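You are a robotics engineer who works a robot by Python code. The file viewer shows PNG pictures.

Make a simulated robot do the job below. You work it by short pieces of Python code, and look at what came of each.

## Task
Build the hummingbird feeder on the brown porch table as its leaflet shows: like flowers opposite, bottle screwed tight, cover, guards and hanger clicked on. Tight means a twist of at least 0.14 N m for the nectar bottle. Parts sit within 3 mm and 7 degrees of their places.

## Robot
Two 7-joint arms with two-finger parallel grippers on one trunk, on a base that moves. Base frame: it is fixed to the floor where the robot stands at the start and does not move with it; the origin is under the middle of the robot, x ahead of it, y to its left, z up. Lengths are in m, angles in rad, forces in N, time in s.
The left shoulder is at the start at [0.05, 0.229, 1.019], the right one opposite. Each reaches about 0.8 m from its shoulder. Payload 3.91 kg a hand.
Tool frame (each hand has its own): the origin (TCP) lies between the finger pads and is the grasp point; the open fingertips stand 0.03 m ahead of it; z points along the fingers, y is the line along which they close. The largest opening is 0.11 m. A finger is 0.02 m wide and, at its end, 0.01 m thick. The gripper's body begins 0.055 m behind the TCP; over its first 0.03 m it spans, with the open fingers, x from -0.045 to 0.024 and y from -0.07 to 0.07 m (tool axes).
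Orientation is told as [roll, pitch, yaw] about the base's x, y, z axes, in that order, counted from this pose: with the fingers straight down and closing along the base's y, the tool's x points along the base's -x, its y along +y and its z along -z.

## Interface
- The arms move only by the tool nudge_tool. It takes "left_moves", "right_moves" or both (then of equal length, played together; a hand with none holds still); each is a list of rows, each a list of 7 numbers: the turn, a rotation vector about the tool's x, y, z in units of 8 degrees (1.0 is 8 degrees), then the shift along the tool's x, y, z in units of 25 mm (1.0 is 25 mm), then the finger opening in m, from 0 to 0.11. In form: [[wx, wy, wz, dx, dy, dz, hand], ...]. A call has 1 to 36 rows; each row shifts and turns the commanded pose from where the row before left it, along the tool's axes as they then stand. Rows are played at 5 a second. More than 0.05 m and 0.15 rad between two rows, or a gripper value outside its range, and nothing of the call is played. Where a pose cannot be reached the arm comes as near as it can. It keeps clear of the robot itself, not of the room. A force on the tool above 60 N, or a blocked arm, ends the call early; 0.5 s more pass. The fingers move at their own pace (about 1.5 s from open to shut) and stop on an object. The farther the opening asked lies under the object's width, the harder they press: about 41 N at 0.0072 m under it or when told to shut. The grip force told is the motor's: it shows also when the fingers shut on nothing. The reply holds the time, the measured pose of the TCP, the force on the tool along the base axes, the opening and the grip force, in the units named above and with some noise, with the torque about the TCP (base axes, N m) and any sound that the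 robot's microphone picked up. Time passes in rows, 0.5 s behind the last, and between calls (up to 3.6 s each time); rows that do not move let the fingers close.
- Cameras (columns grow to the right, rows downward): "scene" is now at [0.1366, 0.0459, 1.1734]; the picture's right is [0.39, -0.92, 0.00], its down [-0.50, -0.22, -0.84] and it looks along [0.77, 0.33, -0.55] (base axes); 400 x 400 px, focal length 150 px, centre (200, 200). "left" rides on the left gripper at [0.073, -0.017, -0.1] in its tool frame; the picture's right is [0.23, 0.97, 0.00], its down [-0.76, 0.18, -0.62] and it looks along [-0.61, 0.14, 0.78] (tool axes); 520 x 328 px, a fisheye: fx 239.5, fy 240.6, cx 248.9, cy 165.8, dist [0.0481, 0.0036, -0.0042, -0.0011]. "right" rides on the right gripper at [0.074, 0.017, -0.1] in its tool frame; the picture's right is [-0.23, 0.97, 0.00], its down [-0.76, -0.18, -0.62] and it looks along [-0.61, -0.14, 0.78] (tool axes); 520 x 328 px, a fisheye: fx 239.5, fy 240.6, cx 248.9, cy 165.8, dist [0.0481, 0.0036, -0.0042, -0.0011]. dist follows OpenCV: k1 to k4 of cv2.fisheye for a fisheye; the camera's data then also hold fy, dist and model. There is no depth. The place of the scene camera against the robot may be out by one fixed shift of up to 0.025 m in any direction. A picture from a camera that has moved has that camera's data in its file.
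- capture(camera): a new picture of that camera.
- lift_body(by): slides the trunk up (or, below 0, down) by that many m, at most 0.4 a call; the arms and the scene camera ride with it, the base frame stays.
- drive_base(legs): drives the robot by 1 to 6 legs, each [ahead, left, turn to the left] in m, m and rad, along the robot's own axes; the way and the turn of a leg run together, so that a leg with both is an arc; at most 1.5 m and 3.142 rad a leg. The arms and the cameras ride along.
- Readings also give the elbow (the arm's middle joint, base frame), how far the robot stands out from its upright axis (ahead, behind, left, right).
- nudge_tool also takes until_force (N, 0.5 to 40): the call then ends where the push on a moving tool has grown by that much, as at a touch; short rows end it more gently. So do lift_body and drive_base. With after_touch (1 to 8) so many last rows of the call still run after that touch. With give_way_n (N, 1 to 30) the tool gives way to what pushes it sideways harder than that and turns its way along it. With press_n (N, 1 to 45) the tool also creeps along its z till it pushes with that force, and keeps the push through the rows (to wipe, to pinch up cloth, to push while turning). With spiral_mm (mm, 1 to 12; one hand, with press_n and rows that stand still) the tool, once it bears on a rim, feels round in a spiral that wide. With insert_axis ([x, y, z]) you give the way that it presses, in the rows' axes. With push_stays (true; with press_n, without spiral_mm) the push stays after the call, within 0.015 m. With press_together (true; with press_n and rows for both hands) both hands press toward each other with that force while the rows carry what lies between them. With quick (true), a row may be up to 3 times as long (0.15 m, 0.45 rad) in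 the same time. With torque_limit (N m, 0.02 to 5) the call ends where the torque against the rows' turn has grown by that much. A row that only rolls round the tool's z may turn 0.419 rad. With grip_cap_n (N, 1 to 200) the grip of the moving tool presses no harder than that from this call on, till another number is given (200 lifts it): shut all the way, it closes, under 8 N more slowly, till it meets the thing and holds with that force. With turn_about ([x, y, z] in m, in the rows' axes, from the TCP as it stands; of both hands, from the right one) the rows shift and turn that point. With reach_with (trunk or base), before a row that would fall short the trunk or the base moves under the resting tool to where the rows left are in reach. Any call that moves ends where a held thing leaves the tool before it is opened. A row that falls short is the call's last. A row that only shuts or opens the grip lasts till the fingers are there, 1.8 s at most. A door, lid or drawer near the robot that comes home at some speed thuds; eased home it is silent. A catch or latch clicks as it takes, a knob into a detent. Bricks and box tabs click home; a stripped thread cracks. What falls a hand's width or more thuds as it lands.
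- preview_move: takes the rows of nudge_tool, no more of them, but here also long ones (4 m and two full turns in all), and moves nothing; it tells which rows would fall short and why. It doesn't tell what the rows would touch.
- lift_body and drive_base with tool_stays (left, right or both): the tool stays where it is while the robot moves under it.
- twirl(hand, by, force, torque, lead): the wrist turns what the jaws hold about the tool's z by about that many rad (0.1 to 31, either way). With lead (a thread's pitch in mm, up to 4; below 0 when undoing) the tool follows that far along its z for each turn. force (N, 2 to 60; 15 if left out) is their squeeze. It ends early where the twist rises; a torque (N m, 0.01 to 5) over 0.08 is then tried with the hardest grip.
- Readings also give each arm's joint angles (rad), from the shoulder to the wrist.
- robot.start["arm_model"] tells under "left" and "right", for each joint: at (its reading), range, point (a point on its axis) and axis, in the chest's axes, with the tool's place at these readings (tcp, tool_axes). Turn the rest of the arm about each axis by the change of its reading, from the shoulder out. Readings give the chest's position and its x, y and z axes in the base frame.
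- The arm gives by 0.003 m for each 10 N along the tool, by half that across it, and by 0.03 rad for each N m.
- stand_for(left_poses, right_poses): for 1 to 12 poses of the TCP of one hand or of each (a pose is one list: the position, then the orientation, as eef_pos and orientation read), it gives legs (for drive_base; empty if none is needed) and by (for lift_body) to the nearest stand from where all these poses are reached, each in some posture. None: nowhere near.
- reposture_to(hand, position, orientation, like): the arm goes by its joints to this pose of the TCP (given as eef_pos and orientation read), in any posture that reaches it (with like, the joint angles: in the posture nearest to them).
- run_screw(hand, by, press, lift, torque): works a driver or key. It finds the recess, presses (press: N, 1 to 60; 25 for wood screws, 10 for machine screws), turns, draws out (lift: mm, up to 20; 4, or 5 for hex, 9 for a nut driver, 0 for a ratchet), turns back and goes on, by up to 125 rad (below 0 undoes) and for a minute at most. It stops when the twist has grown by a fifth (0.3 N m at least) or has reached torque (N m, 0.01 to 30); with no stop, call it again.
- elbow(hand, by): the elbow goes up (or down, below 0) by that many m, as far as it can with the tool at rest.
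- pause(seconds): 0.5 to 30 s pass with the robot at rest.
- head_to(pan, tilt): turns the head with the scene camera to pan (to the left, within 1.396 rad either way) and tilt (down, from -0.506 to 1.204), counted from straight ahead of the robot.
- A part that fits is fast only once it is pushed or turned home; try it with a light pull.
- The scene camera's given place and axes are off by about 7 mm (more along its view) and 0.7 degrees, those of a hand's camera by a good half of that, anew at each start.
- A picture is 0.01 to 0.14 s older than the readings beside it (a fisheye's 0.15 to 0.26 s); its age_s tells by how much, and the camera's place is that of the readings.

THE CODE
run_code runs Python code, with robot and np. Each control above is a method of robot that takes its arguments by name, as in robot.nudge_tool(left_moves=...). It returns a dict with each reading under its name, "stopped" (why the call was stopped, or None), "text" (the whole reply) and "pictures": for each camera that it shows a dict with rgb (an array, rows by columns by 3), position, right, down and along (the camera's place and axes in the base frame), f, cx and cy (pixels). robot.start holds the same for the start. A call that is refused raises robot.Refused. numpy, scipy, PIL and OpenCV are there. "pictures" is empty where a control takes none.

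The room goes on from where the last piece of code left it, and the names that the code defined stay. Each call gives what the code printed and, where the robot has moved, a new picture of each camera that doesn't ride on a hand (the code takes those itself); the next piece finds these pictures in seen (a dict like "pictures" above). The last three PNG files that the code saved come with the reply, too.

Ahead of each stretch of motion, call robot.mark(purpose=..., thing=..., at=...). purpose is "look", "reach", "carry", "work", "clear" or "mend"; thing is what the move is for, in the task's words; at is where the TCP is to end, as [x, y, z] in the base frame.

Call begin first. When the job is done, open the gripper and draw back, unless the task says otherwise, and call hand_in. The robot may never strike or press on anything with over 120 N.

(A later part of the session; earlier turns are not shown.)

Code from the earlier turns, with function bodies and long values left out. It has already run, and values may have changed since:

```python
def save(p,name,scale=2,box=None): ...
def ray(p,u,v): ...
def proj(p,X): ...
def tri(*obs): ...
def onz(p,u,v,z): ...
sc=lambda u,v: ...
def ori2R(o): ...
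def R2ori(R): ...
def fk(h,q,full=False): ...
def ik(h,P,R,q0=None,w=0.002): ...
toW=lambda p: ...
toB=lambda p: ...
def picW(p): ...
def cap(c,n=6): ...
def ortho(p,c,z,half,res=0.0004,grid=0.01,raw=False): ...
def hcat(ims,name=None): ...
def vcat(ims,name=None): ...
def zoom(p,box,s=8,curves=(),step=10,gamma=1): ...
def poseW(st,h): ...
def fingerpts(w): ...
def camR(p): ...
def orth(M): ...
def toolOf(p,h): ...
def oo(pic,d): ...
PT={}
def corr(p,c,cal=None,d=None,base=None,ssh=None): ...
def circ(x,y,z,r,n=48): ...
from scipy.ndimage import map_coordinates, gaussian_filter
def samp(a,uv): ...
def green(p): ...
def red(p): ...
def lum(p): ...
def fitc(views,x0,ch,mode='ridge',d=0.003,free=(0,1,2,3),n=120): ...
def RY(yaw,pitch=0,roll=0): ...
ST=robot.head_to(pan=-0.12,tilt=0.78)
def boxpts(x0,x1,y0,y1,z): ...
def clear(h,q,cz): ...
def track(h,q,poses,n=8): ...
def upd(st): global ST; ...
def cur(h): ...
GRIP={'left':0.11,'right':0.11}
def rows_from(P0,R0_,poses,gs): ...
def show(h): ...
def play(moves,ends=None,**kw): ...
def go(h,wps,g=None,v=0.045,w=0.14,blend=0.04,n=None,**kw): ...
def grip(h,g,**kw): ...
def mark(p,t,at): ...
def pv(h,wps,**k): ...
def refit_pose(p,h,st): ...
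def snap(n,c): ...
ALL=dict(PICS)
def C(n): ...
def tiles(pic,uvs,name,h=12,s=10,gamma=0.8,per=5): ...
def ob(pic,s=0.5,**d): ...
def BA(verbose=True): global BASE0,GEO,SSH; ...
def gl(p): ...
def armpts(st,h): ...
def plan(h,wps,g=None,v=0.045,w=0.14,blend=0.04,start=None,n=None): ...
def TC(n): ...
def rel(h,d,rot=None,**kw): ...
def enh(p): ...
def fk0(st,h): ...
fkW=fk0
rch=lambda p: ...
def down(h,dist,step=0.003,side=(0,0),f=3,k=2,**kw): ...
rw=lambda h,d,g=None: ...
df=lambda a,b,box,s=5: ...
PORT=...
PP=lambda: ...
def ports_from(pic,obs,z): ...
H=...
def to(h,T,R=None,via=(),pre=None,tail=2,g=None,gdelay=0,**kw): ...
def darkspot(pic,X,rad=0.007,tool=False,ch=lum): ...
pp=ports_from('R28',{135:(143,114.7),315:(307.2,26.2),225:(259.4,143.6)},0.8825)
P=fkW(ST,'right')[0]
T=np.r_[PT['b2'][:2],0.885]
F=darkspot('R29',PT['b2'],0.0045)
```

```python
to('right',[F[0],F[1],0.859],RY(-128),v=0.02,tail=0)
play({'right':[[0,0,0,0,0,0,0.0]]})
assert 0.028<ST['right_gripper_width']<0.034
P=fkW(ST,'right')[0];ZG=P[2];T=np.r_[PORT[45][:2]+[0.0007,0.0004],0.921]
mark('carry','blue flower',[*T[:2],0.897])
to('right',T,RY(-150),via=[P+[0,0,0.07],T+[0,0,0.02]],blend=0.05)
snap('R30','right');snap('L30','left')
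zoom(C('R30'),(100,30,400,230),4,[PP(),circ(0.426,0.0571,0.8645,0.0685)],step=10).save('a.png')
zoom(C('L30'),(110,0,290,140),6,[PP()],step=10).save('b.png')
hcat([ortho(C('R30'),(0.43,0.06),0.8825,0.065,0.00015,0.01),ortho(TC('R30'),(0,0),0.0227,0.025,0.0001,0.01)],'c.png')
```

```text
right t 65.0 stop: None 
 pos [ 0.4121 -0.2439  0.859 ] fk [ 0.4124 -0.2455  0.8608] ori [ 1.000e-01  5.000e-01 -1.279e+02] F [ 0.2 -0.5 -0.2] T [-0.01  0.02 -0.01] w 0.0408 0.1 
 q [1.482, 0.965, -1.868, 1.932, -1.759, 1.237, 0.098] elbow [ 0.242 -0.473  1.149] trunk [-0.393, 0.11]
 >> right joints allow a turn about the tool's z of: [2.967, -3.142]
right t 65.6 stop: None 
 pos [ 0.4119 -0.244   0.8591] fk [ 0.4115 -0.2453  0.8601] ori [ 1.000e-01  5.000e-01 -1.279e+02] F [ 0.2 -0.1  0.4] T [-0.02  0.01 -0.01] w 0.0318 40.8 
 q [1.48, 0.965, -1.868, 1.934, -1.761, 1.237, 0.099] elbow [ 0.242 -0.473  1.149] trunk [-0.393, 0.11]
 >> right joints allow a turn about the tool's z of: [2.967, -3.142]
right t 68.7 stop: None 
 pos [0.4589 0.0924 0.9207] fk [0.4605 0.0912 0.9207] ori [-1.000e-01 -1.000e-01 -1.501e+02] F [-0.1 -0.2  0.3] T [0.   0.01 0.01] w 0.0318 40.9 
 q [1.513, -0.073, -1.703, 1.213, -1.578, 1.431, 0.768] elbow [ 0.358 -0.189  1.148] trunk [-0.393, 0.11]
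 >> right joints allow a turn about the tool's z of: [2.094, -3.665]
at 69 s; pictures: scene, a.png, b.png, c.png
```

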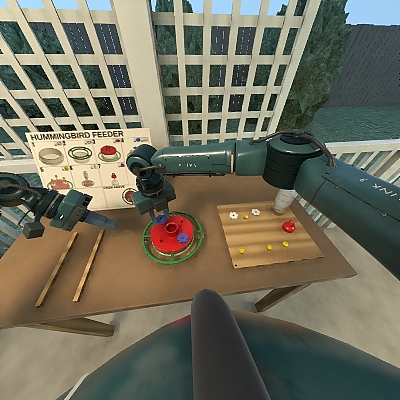

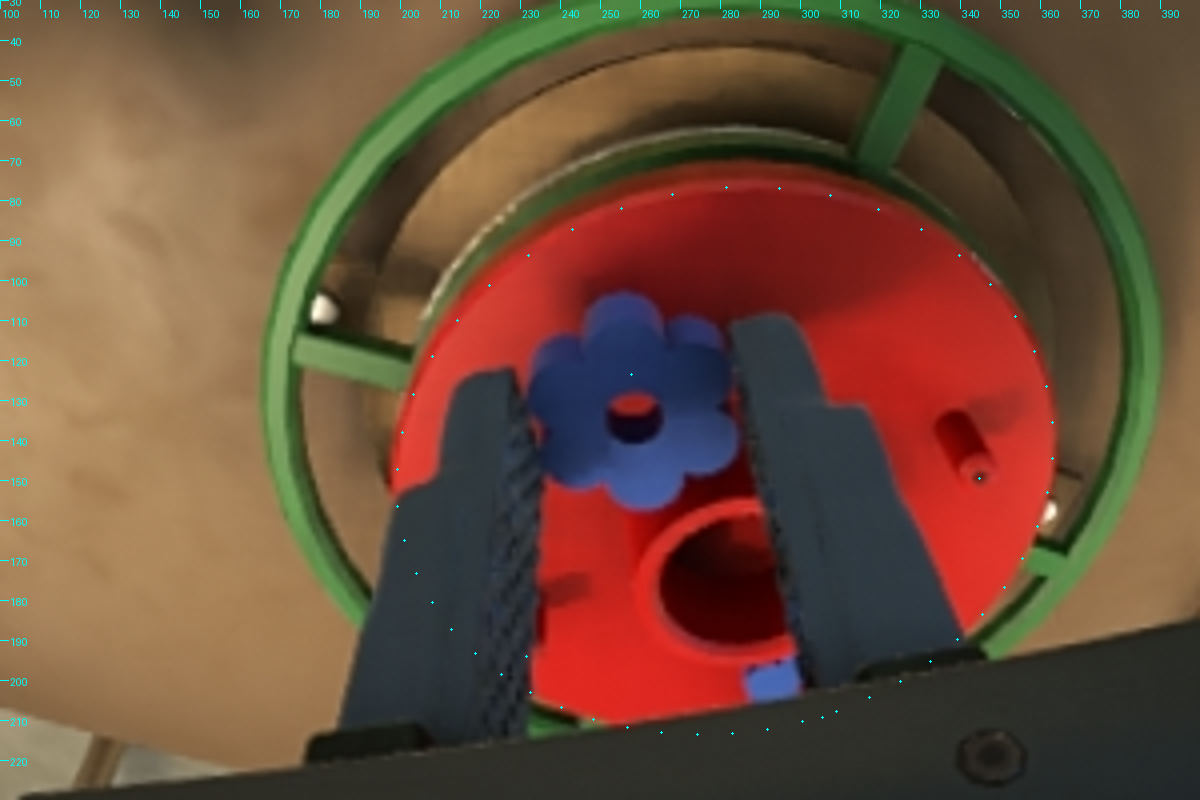

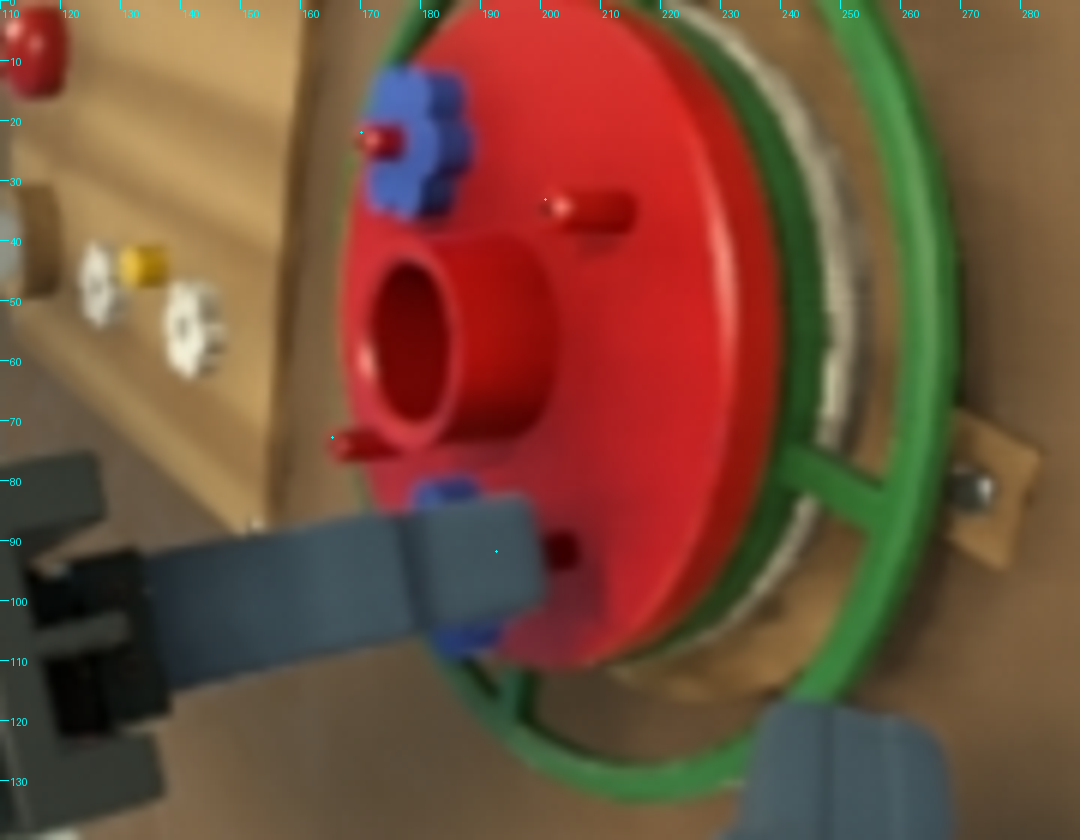

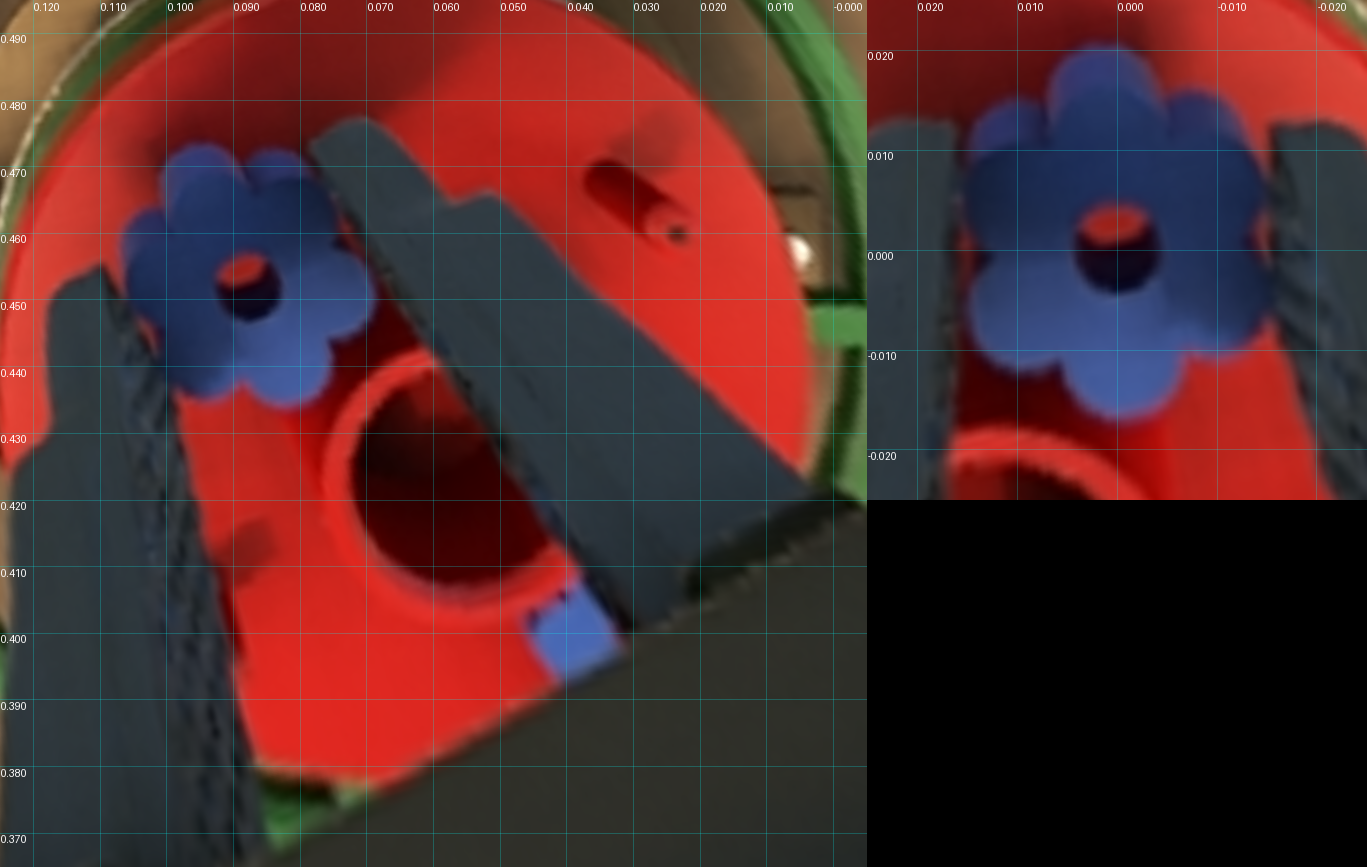

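```python
down('right',0.033,step=0.003,side=(-0.0003,0),f=4)
snap('R31','right');snap('L31','left')
zoom(C('R31'),(100,30,400,230),4,[PP()],step=10).save('a.png')
hcat([ortho(C('R14'),PT[n],0.836,0.025,0.0001,0.01) for n in('w1','w2')],'b.png')
```

```text
right t 71.1 stop: stopped in row 10 (right hand): the force on the tool changed by as much as was asked; the commanded pose now lies on the row's line, as far along as the tool got 
 pos [0.4602 0.0912 0.8981] fk [0.4606 0.0907 0.8989] ori [-1.000e-01 -1.000e-01 -1.501e+02] F [-0.7  0.2  0.8] T [-0.01 -0.02 -0.05] w 0.0318 41.3 
 q [1.477, -0.079, -1.728, 1.194, -1.6, 1.398, 0.759] elbow [ 0.357 -0.188  1.141] trunk [-0.393, 0.11]
 >> right joints allow a turn about the tool's z of: [2.269, -3.665]
 >> stopped in row 10 (right hand): the force on the tool changed by as much as was asked; the commanded pose now lies on the row's line, as far along as the tool got
at 71 s; pictures: scene, a.png, b.png
```

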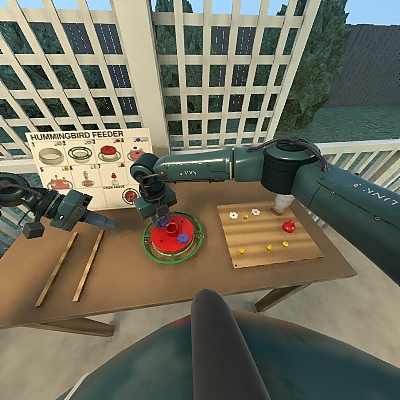

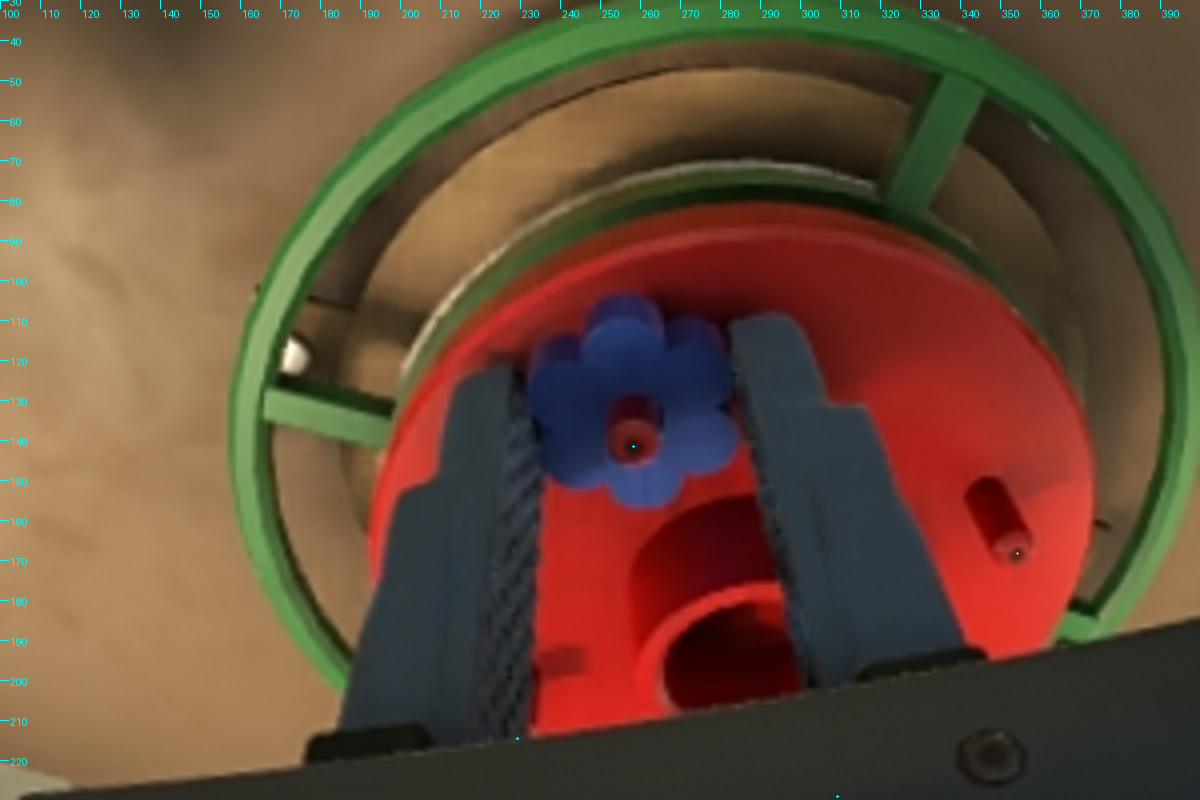

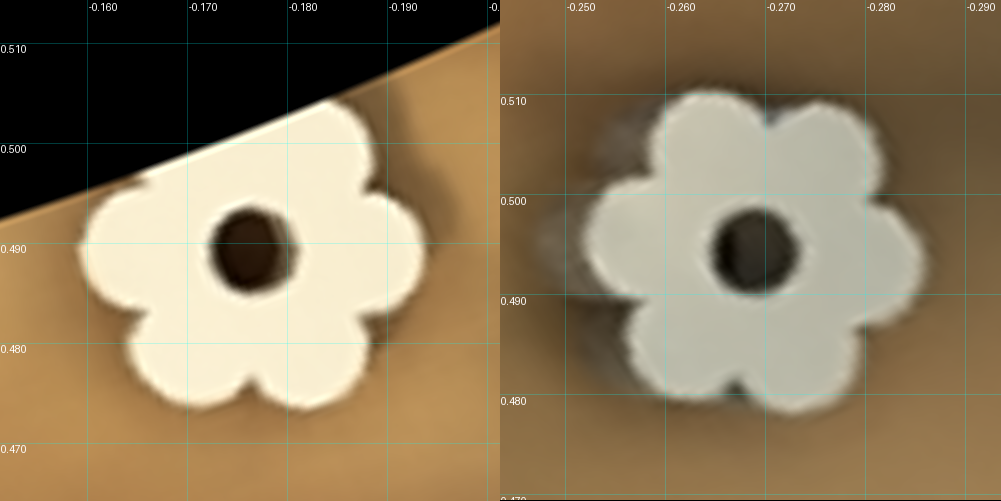

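```python
P=fkW(ST,'right')[0];T=np.r_[PT['w1'][:2],0.885]
mark('reach','white flower',[*T[:2],0.859])
to('right',T,RY(-91),via=[P+[0,0,0.045],T+[0,0,0.045]],pre=0.041,g=0.042,blend=0.03)
snap('R32','right')
F=darkspot('R32',PT['w1'],0.0045);print(F)
assert np.linalg.norm(F-PT['w1'])<0.004
hcat([ortho(C('R32'),F,0.836,0.03,0.0001,0.01),zoom(C('R32'),(0,0,520,328),2,[F],step=50)],'a.png')
```

```text
right t 74.7 stop: None 
 pos [ 0.4893 -0.1756  0.885 ] fk [ 0.4905 -0.1758  0.8843] ori [  0.1   0.1 -90.9] F [-0.5 -0.1  0.2] T [0.   0.01 0.  ] w 0.041 0.1 
 q [1.473, 0.656, -1.745, 1.607, -1.662, 1.34, -0.586] elbow [ 0.307 -0.406  1.146] trunk [-0.393, 0.11]
 >> right joints allow a turn about the tool's z of: [3.491, -2.269]
[ 0.49032839 -0.17661117  0.83612712]
at 75 s; pictures: scene, a.png
```

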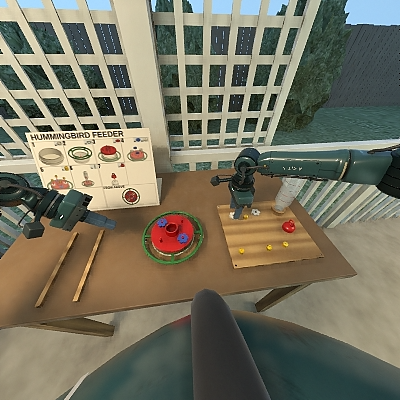

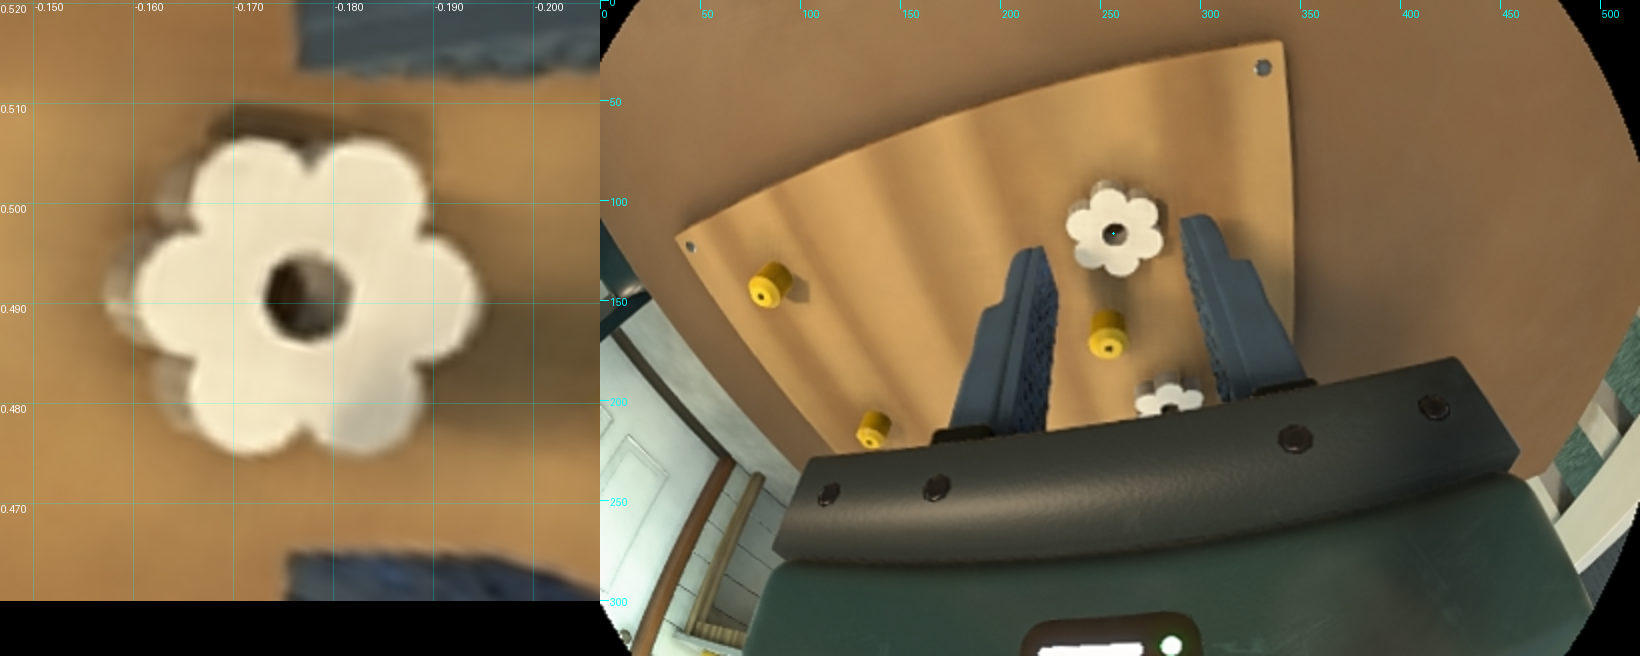

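```python
to('right',[0.4904,-0.1772,0.8588],RY(-90.5),v=0.02,tail=0)
play({'right':[[0,0,0,0,0,0,0.0]]})
assert 0.028<ST['right_gripper_width']<0.034
P=fkW(ST,'right')[0];ZG=P[2];T=np.r_[PORT[135][:2],0.921]
mark('carry','white flower',[*T[:2],0.897])
to('right',T,RY(-30),via=[P+[0,0,0.07],T+[0,0,0.02]],blend=0.04)
snap('R33','right');snap('L33','left')
zoom(C('R33'),(100,30,400,230),4,[PP(),circ(0.426,0.0571,0.8645,0.0685)],step=10).save('a.png')
hcat([ortho(C('R33'),(0.43,0.06),0.8825,0.065,0.00015,0.01),ortho(TC('R33'),(0,0),ZG-0.836,0.025,0.0001,0.01)],'c.png')
```

```text
right t 75.9 stop: None 
 pos [ 0.4918 -0.1763  0.8574] fk [ 0.491  -0.1768  0.859 ] ori [  0.2  -0.2 -90.4] F [ 0.2 -1.2  1.1] T [-0.01 -0.01  0.02] w 0.0408 0.0 
 q [1.428, 0.642, -1.761, 1.574, -1.693, 1.297, -0.606] elbow [ 0.309 -0.398  1.132] trunk [-0.393, 0.11]
 >> right joints allow a turn about the tool's z of: [3.665, -2.269]
right t 76.4 stop: None 
 pos [ 0.4916 -0.1762  0.8574] fk [ 0.491  -0.1768  0.8589] ori [  0.1  -0.2 -90.3] F [ 0.   0.  -0.9] T [ 0.03  0.02 -0.01] w 0.0319 40.4 
 q [1.428, 0.642, -1.761, 1.574, -1.693, 1.297, -0.606] elbow [ 0.309 -0.398  1.132] trunk [-0.393, 0.11]
 >> right joints allow a turn about the tool's z of: [3.665, -2.269]
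right t 79.5 stop: None 
 pos [0.391  0.0915 0.9201] fk [0.3901 0.0896 0.9187] ori [ -0.1   0.5 -29.9] F [ 0.2  0.3 -0.8] T [ 0.   -0.02  0.01] w 0.0319 41.1 
 q [1.531, -0.017, -1.717, 1.513, -1.595, 1.421, -1.086] elbow [ 0.364 -0.208  1.153] trunk [-0.393, 0.11]
 >> right joints allow a turn about the tool's z of: [4.014, -1.92]
at 80 s; pictures: scene, a.png, c.png
```

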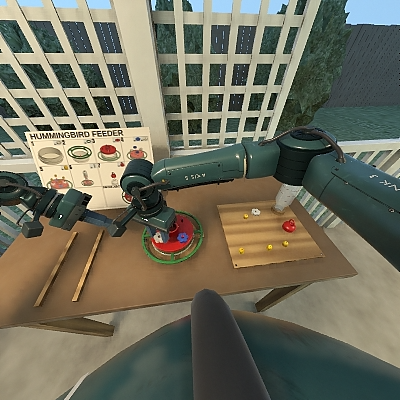

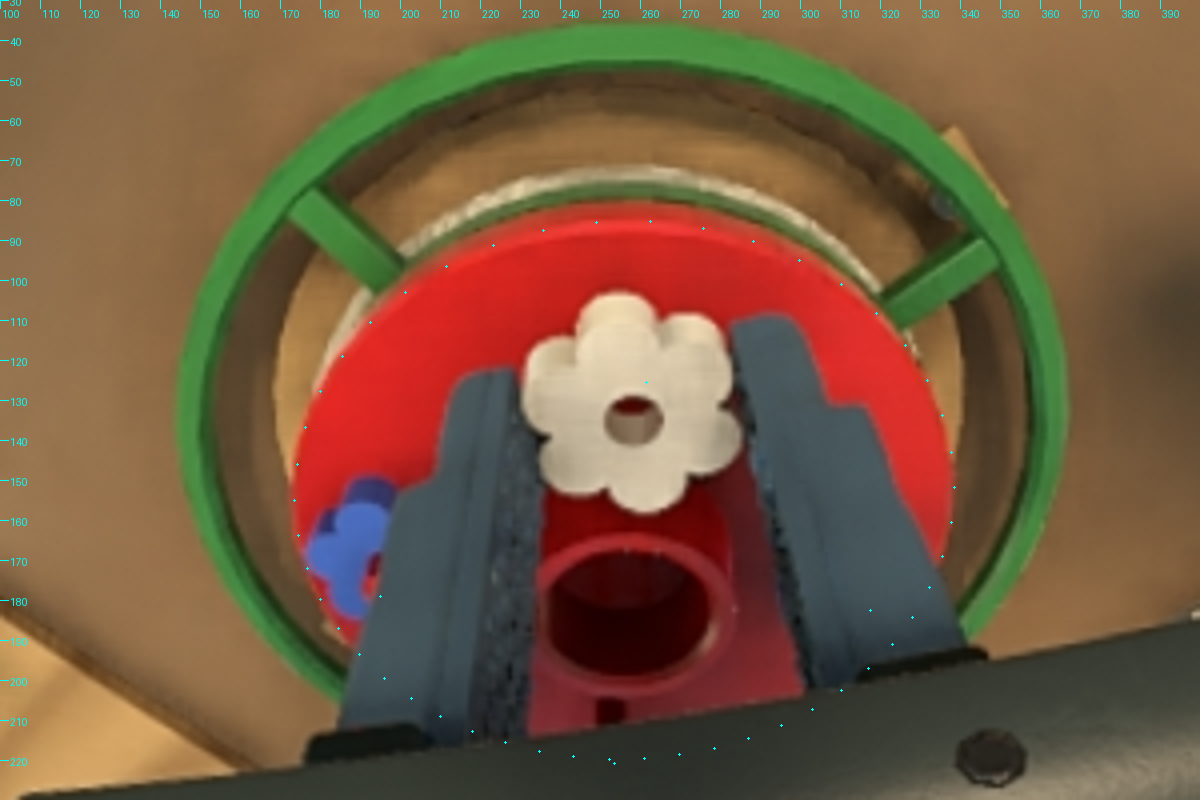

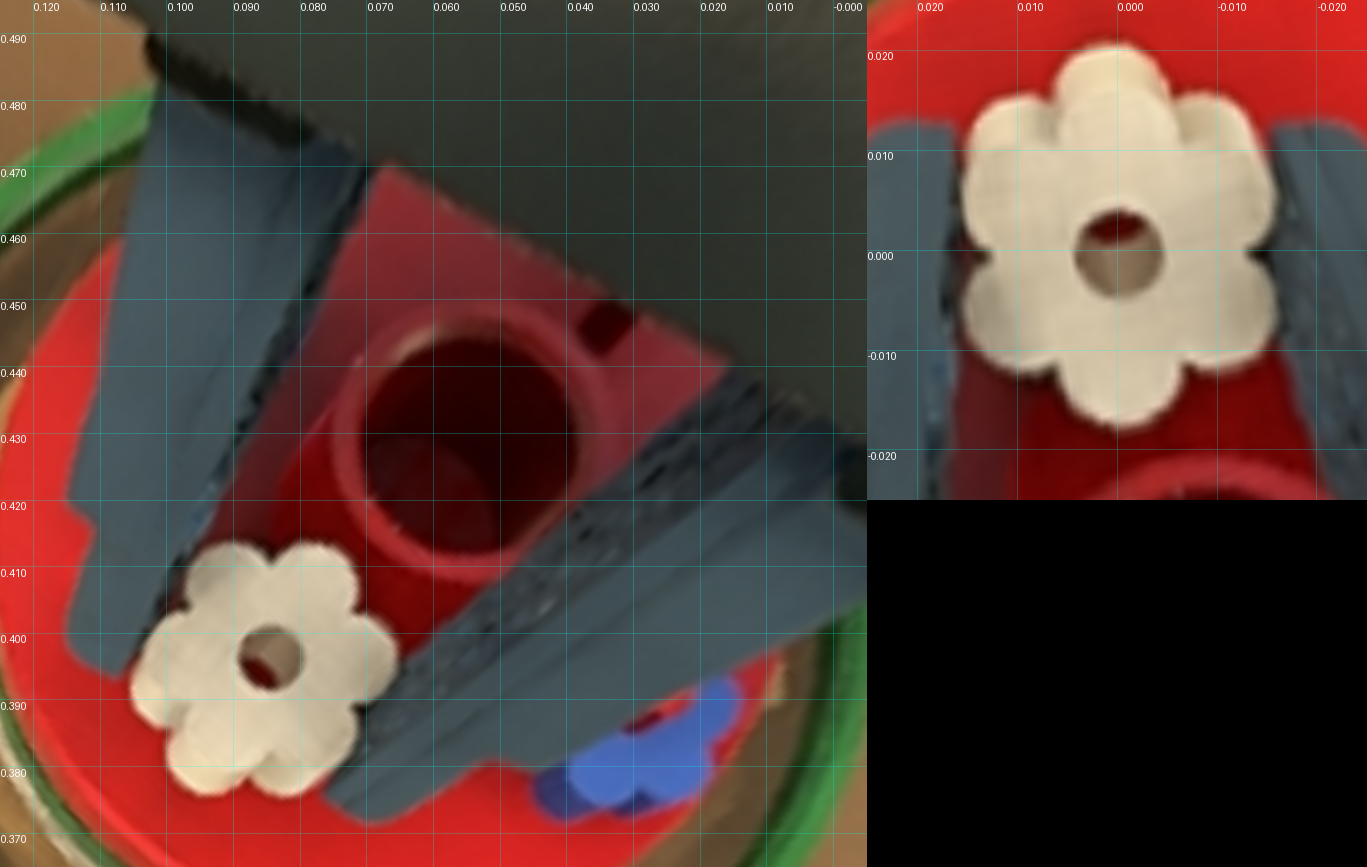

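```python
def seat(d,dist,f=4,step=0.003,**kw):
    n=int(np.ceil(dist/step))
    play({'right':[rw('right',[d[0],d[1],-0.001])]+[rw('right',[0,0,-step*0.6])]+[rw('right',[0,0,-step])]*n},until_force=f,**kw)
seat([0.002,0.0017],0.028)
snap('R34','right');snap('L34','left')
zoom(C('R34'),(100,30,400,230),4,[PP()],step=10).save('a.png')
BOT=np.array([0.496,-0.362])
q,e=track('right',np.array(ST['right_joint angles']),[(np.array([0.495,-0.2688,0.859])-[0.002,-0.001,1.173],RY(-95))]);print(q.round(2),e,clear('right',q,1.173))
zoom(C('L24'),(0,0,140,100),8,[fkW(ALL['R24'][1]['st'],'right')[0]+np.array([[x,0,z] for x in(-0.045,0,0.024) for z in np.arange(-0.2,0.031,0.01)])@fkW(ALL['R24'][1]['st'],'right')[1].T],gamma=0.6).save('b.png')
```

```text
right t 81.2 stop: stopped in row 6 (right hand): the force on the tool changed by as much as was asked; the commanded pose now lies on the row's line, as far along as the tool got 
 pos [0.394  0.094  0.9122] fk [0.393  0.0924 0.9113] ori [  0.1   0.5 -29.9] F [ 0.1 -1.6  1.2] T [-0.04  0.03  0.02] w 0.0319 40.7 
 q [1.518, -0.028, -1.726, 1.487, -1.602, 1.41, -1.1] elbow [ 0.359 -0.205  1.151] trunk [-0.39, 0.113]
 >> right joints allow a turn about the tool's z of: [4.014, -1.92]
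 >> stopped in row 6 (right hand): the force on the tool changed by as much as was asked; the commanded pose now lies on the row's line, as far along as the tool got
[ 1.46  0.84 -1.8   1.56 -1.65  1.25 -0.74] 1.8102021549294084e-06 (np.float64(0.064), array([ 0.272, -0.446,  1.144]))
at 81 s; pictures: scene, a.png, b.png
```

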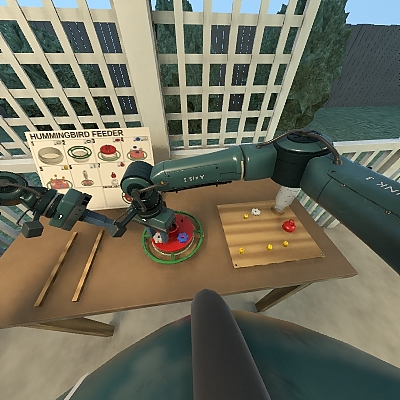

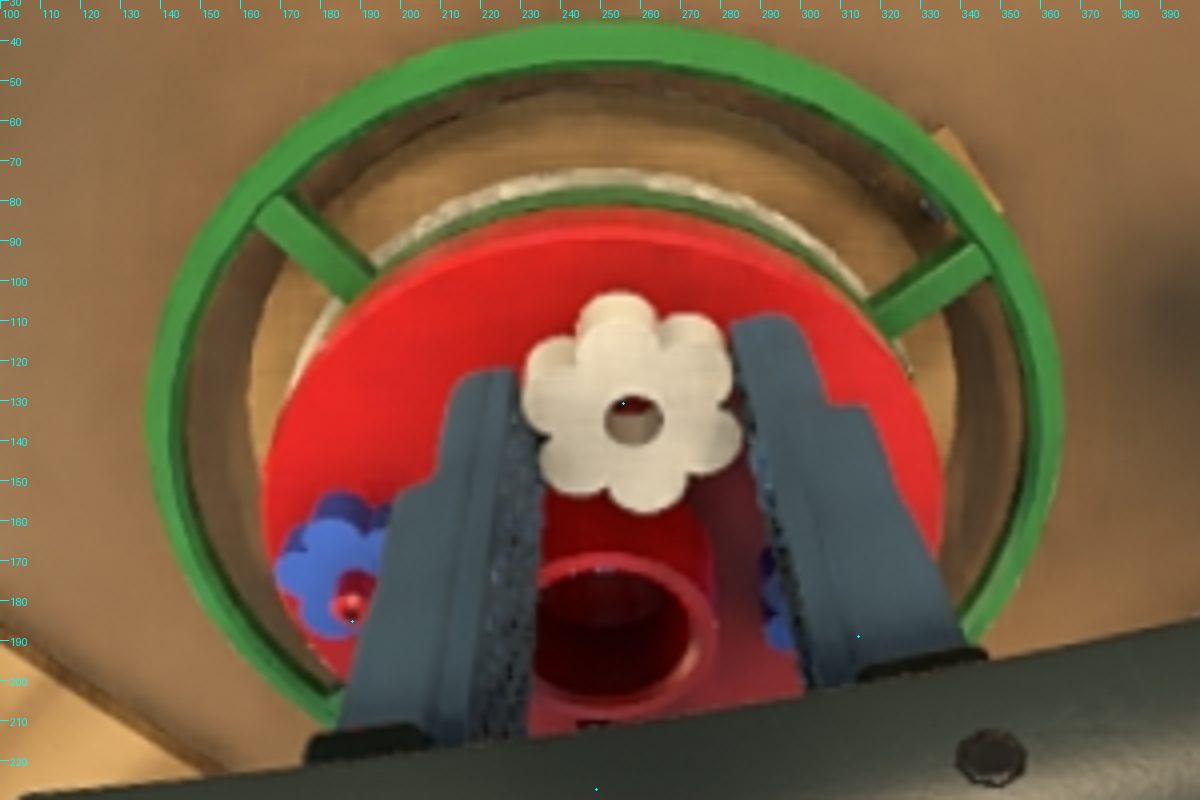

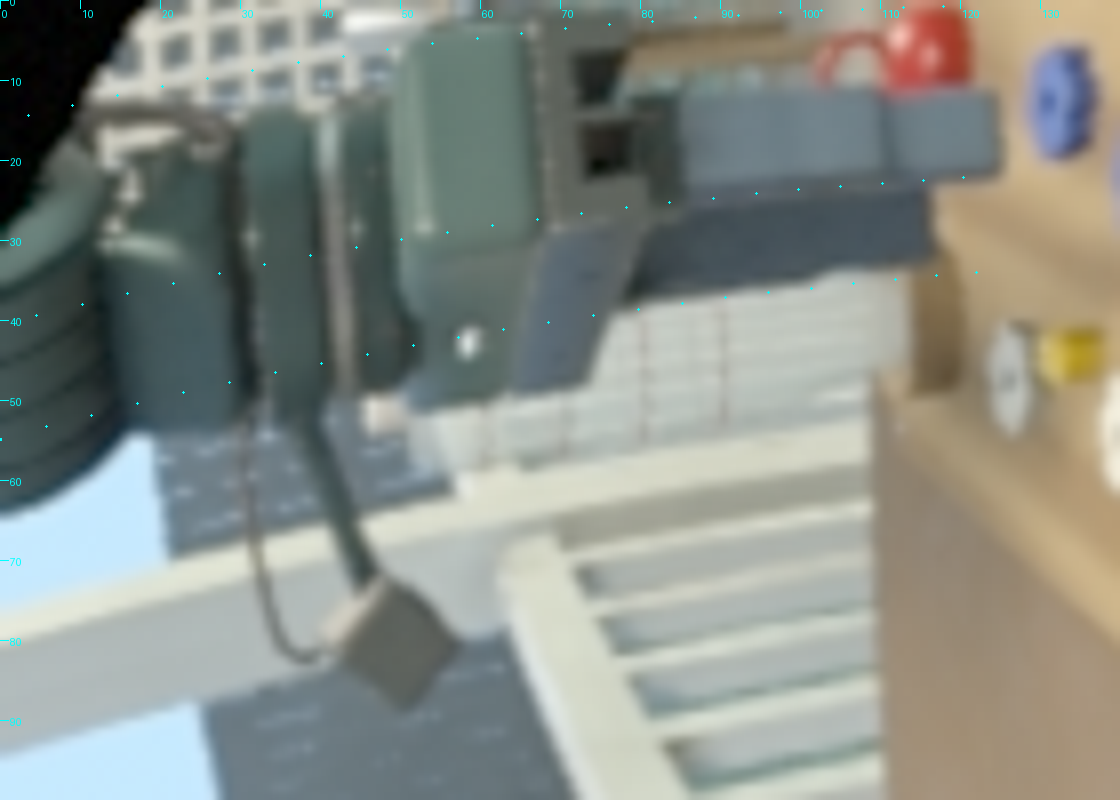

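```python
def cover_c(pic,z=0.8645):
    def ch(p):a=np.asarray(p['rgb'],float);return np.clip((a[...,0]-a[...,1])/(a[...,0]+a[...,1]+10),0.25,0.55)
    s=fitc([C(pic)],[0.426,0.0571,0.8865,0.0162],lambda p:-rch(p),mode='edge',d=0.001,free=(0,1))
    return s
print(cover_c('R34'),cover_c('R33'),cover_c('R28'),cover_c('R31'),onz(C('R34'),188.2,183,0.8825))
P,R=fkW(ST,'right');H=P+R@[-0.0004,-0.0002,0.031];print(H)
hcat([zoom(C('R34'),(240,115,280,155),16,[circ(*PORT[135],0.004,24),circ(*H,0.0045,12)],step=5,gamma=0.5),zoom(C('R34'),(170,160,210,200),16,[PP()],step=5,gamma=0.7)],'a.png')
zoom(C('R34'),(150,60,350,220),6,[circ(0.426,0.0571,0.8645,0.0685),circ(0.426,0.0571,0.8865,0.0205)],step=10).save('b.png')
```

```text
[0.4239 0.0575 0.8865 0.0162] [0.4255 0.0571 0.8865 0.0162] [0.4262 0.0573 0.8865 0.0162] [0.4261 0.0574 0.8865 0.0162] [0.39091729 0.02526643 0.8825    ]
[0.39297921 0.09210758 0.88032038]
at 81 s; pictures: a.png, b.png
```

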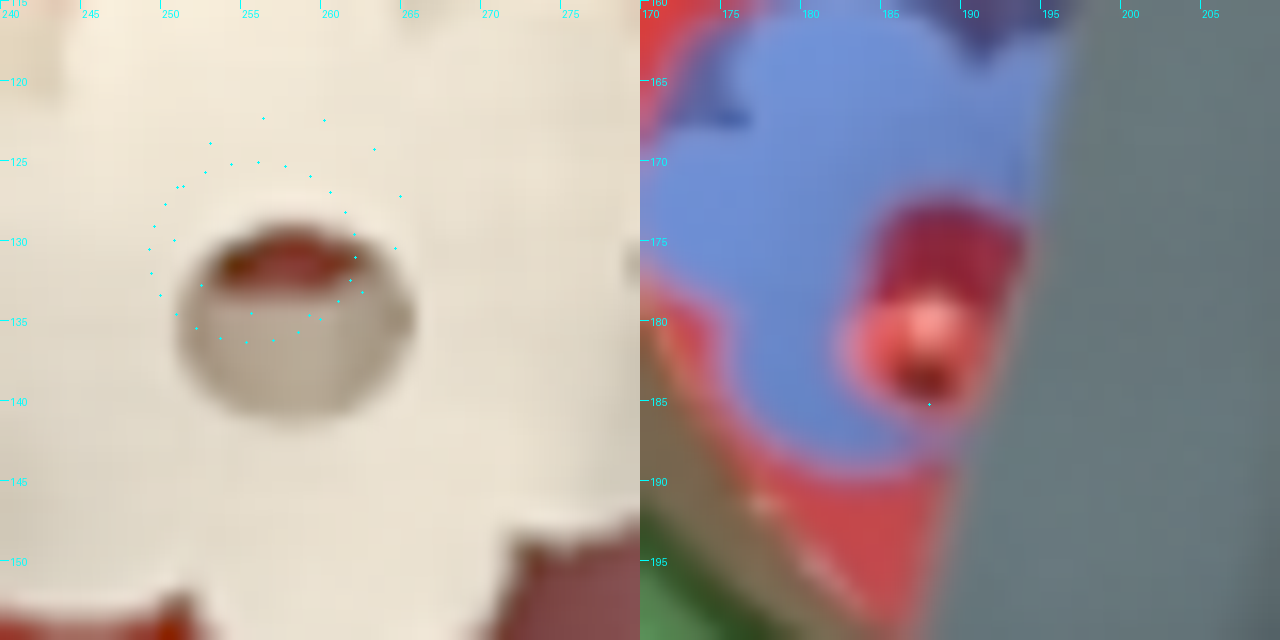

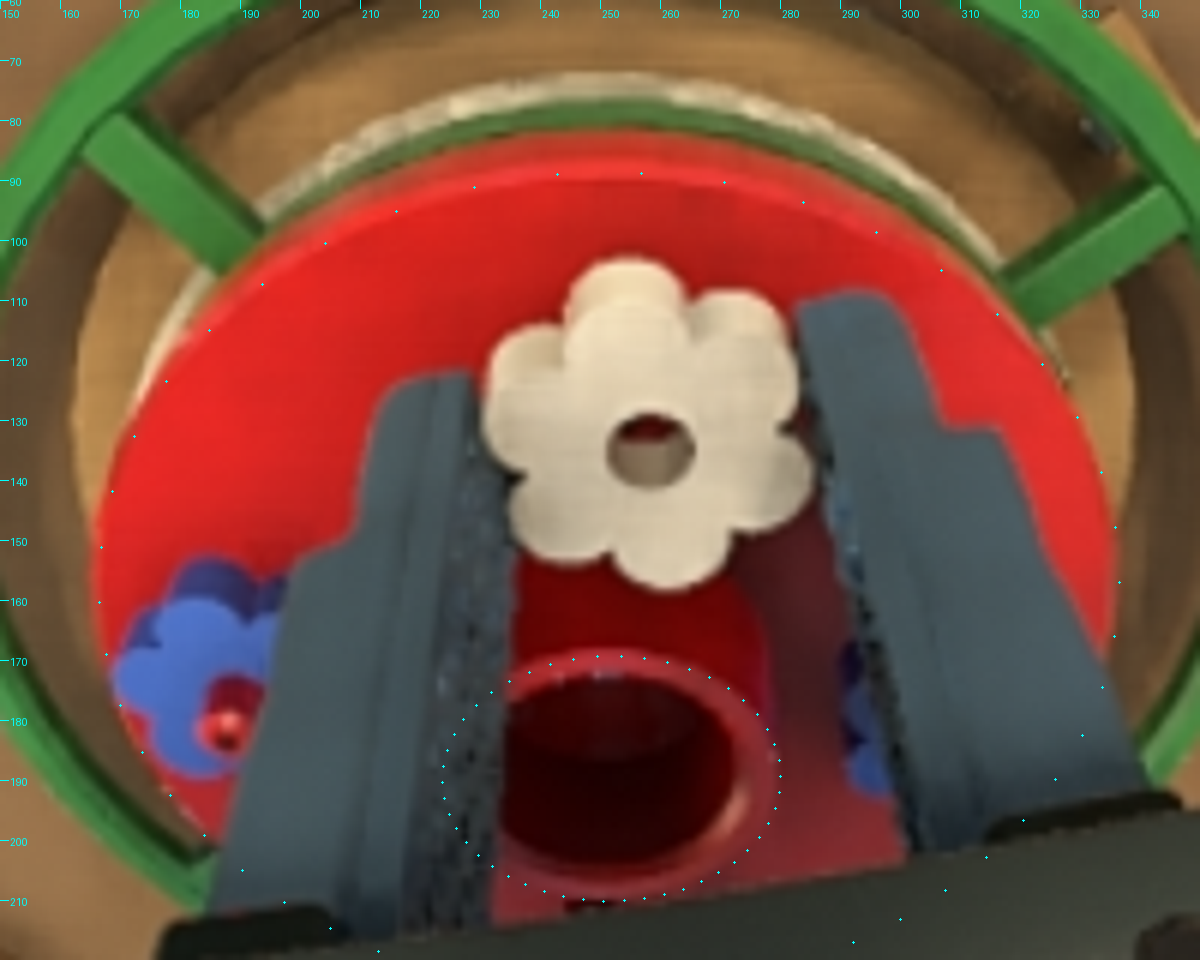

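```python
play({'right':[rw('right',[-0.0015,-0.0009,0.0]),rw('right',[0,0,-0.001])]+[rw('right',[0,0,-0.003])]*7},until_force=6)
snap('R35','right')
zoom(C('R35'),(100,30,400,230),4,[PP()],step=10).save('a.png')
```

```text
right t 83.7 stop: stopped in row 9 (right hand): the force on the tool changed by as much as was asked; the commanded pose now lies on the row's line, as far along as the tool got 
 pos [0.3932 0.0912 0.8964] fk [0.3924 0.0905 0.8953] ori [ -0.1   0.3 -30.1] F [0.4 1.4 0.4] T [0.01 0.03 0.  ] w 0.0319 41.7 
 q [1.494, -0.028, -1.751, 1.485, -1.63, 1.386, -1.094] elbow [ 0.36  -0.203  1.14 ] trunk [-0.39, 0.113]
 >> right joints allow a turn about the tool's z of: [4.363, -1.92]
 >> stopped in row 9 (right hand): the force on the tool changed by as much as was asked; the commanded pose now lies on the row's line, as far along as the tool got
at 84 s; pictures: scene, a.png
```

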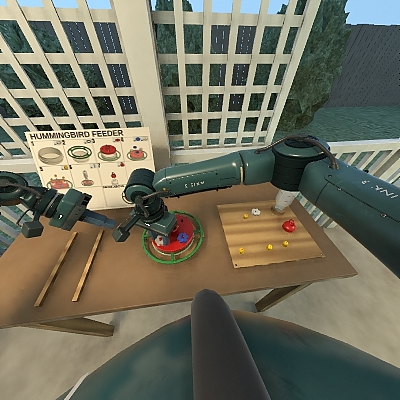

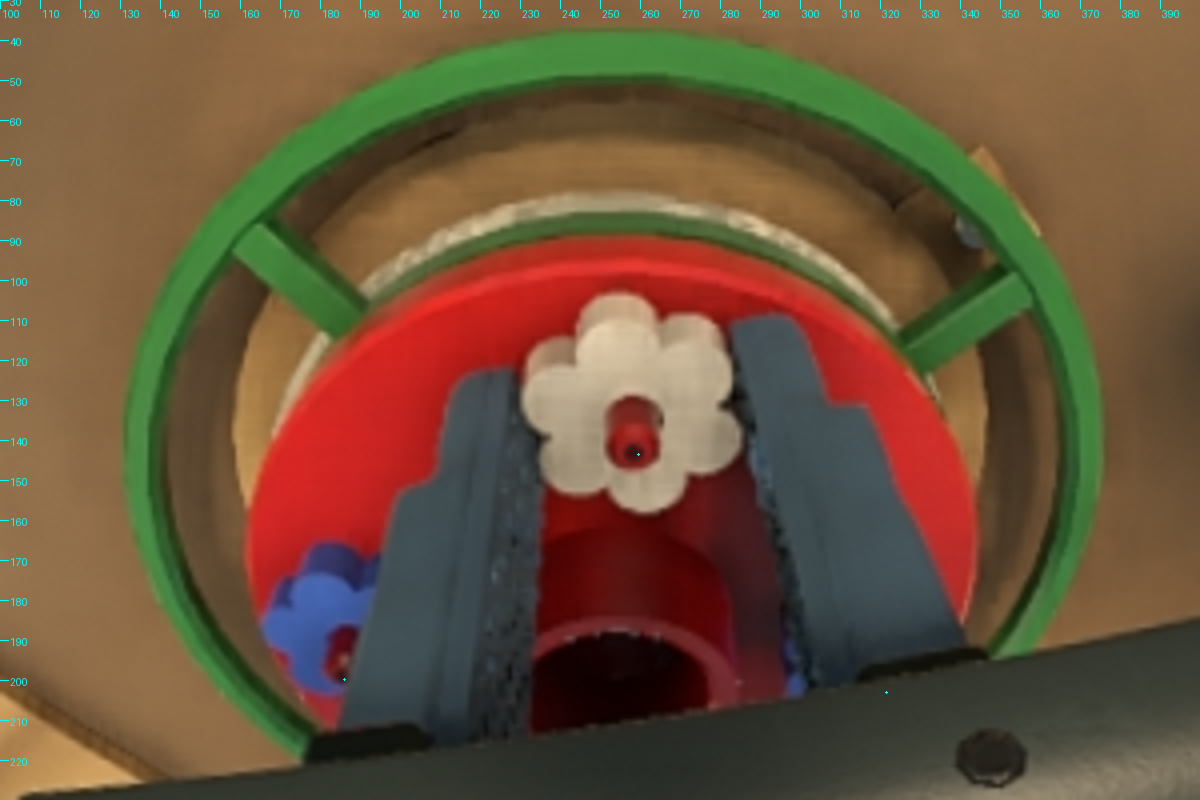

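```python
def body(st):
    P,R=fkW(st,'right');return P+np.array([[x,y,z] for x in(-0.045,-0.06) for y in(0,) for z in np.arange(-0.2,-0.04,0.01)])@R.T
hcat([zoom(C('S5'),(220,130,290,200),9,[body(ALL['S5'][1]['st'])],gamma=0.6),zoom(C('S11'),(150,180,240,260),8,[body(ALL['S11'][1]['st'])],gamma=0.6)],'a.png')
def redline(p):a=np.asarray(p['rgb'],float);return np.clip((a[...,0]-a[...,1])/(a[...,0]+a[...,1]+10),0,0.2)
cs=[circ(0.496,-0.362,z,0.031) for z in np.arange(0.90,1.001,0.02)]+[circ(0.496,-0.362,1.015,0.01)]
hcat([zoom(C('R14'),(410,60,520,220),5,cs),zoom(C('S2'),(275,110,350,200),9,cs)],'b.png')
hcat([zoom(C('R1'),(35,85,130,185),7,cs),zoom(C('R29'),(400,20,520,200),5,cs)],'c.png')
```

```text
at 84 s; pictures: a.png, b.png, c.png
```

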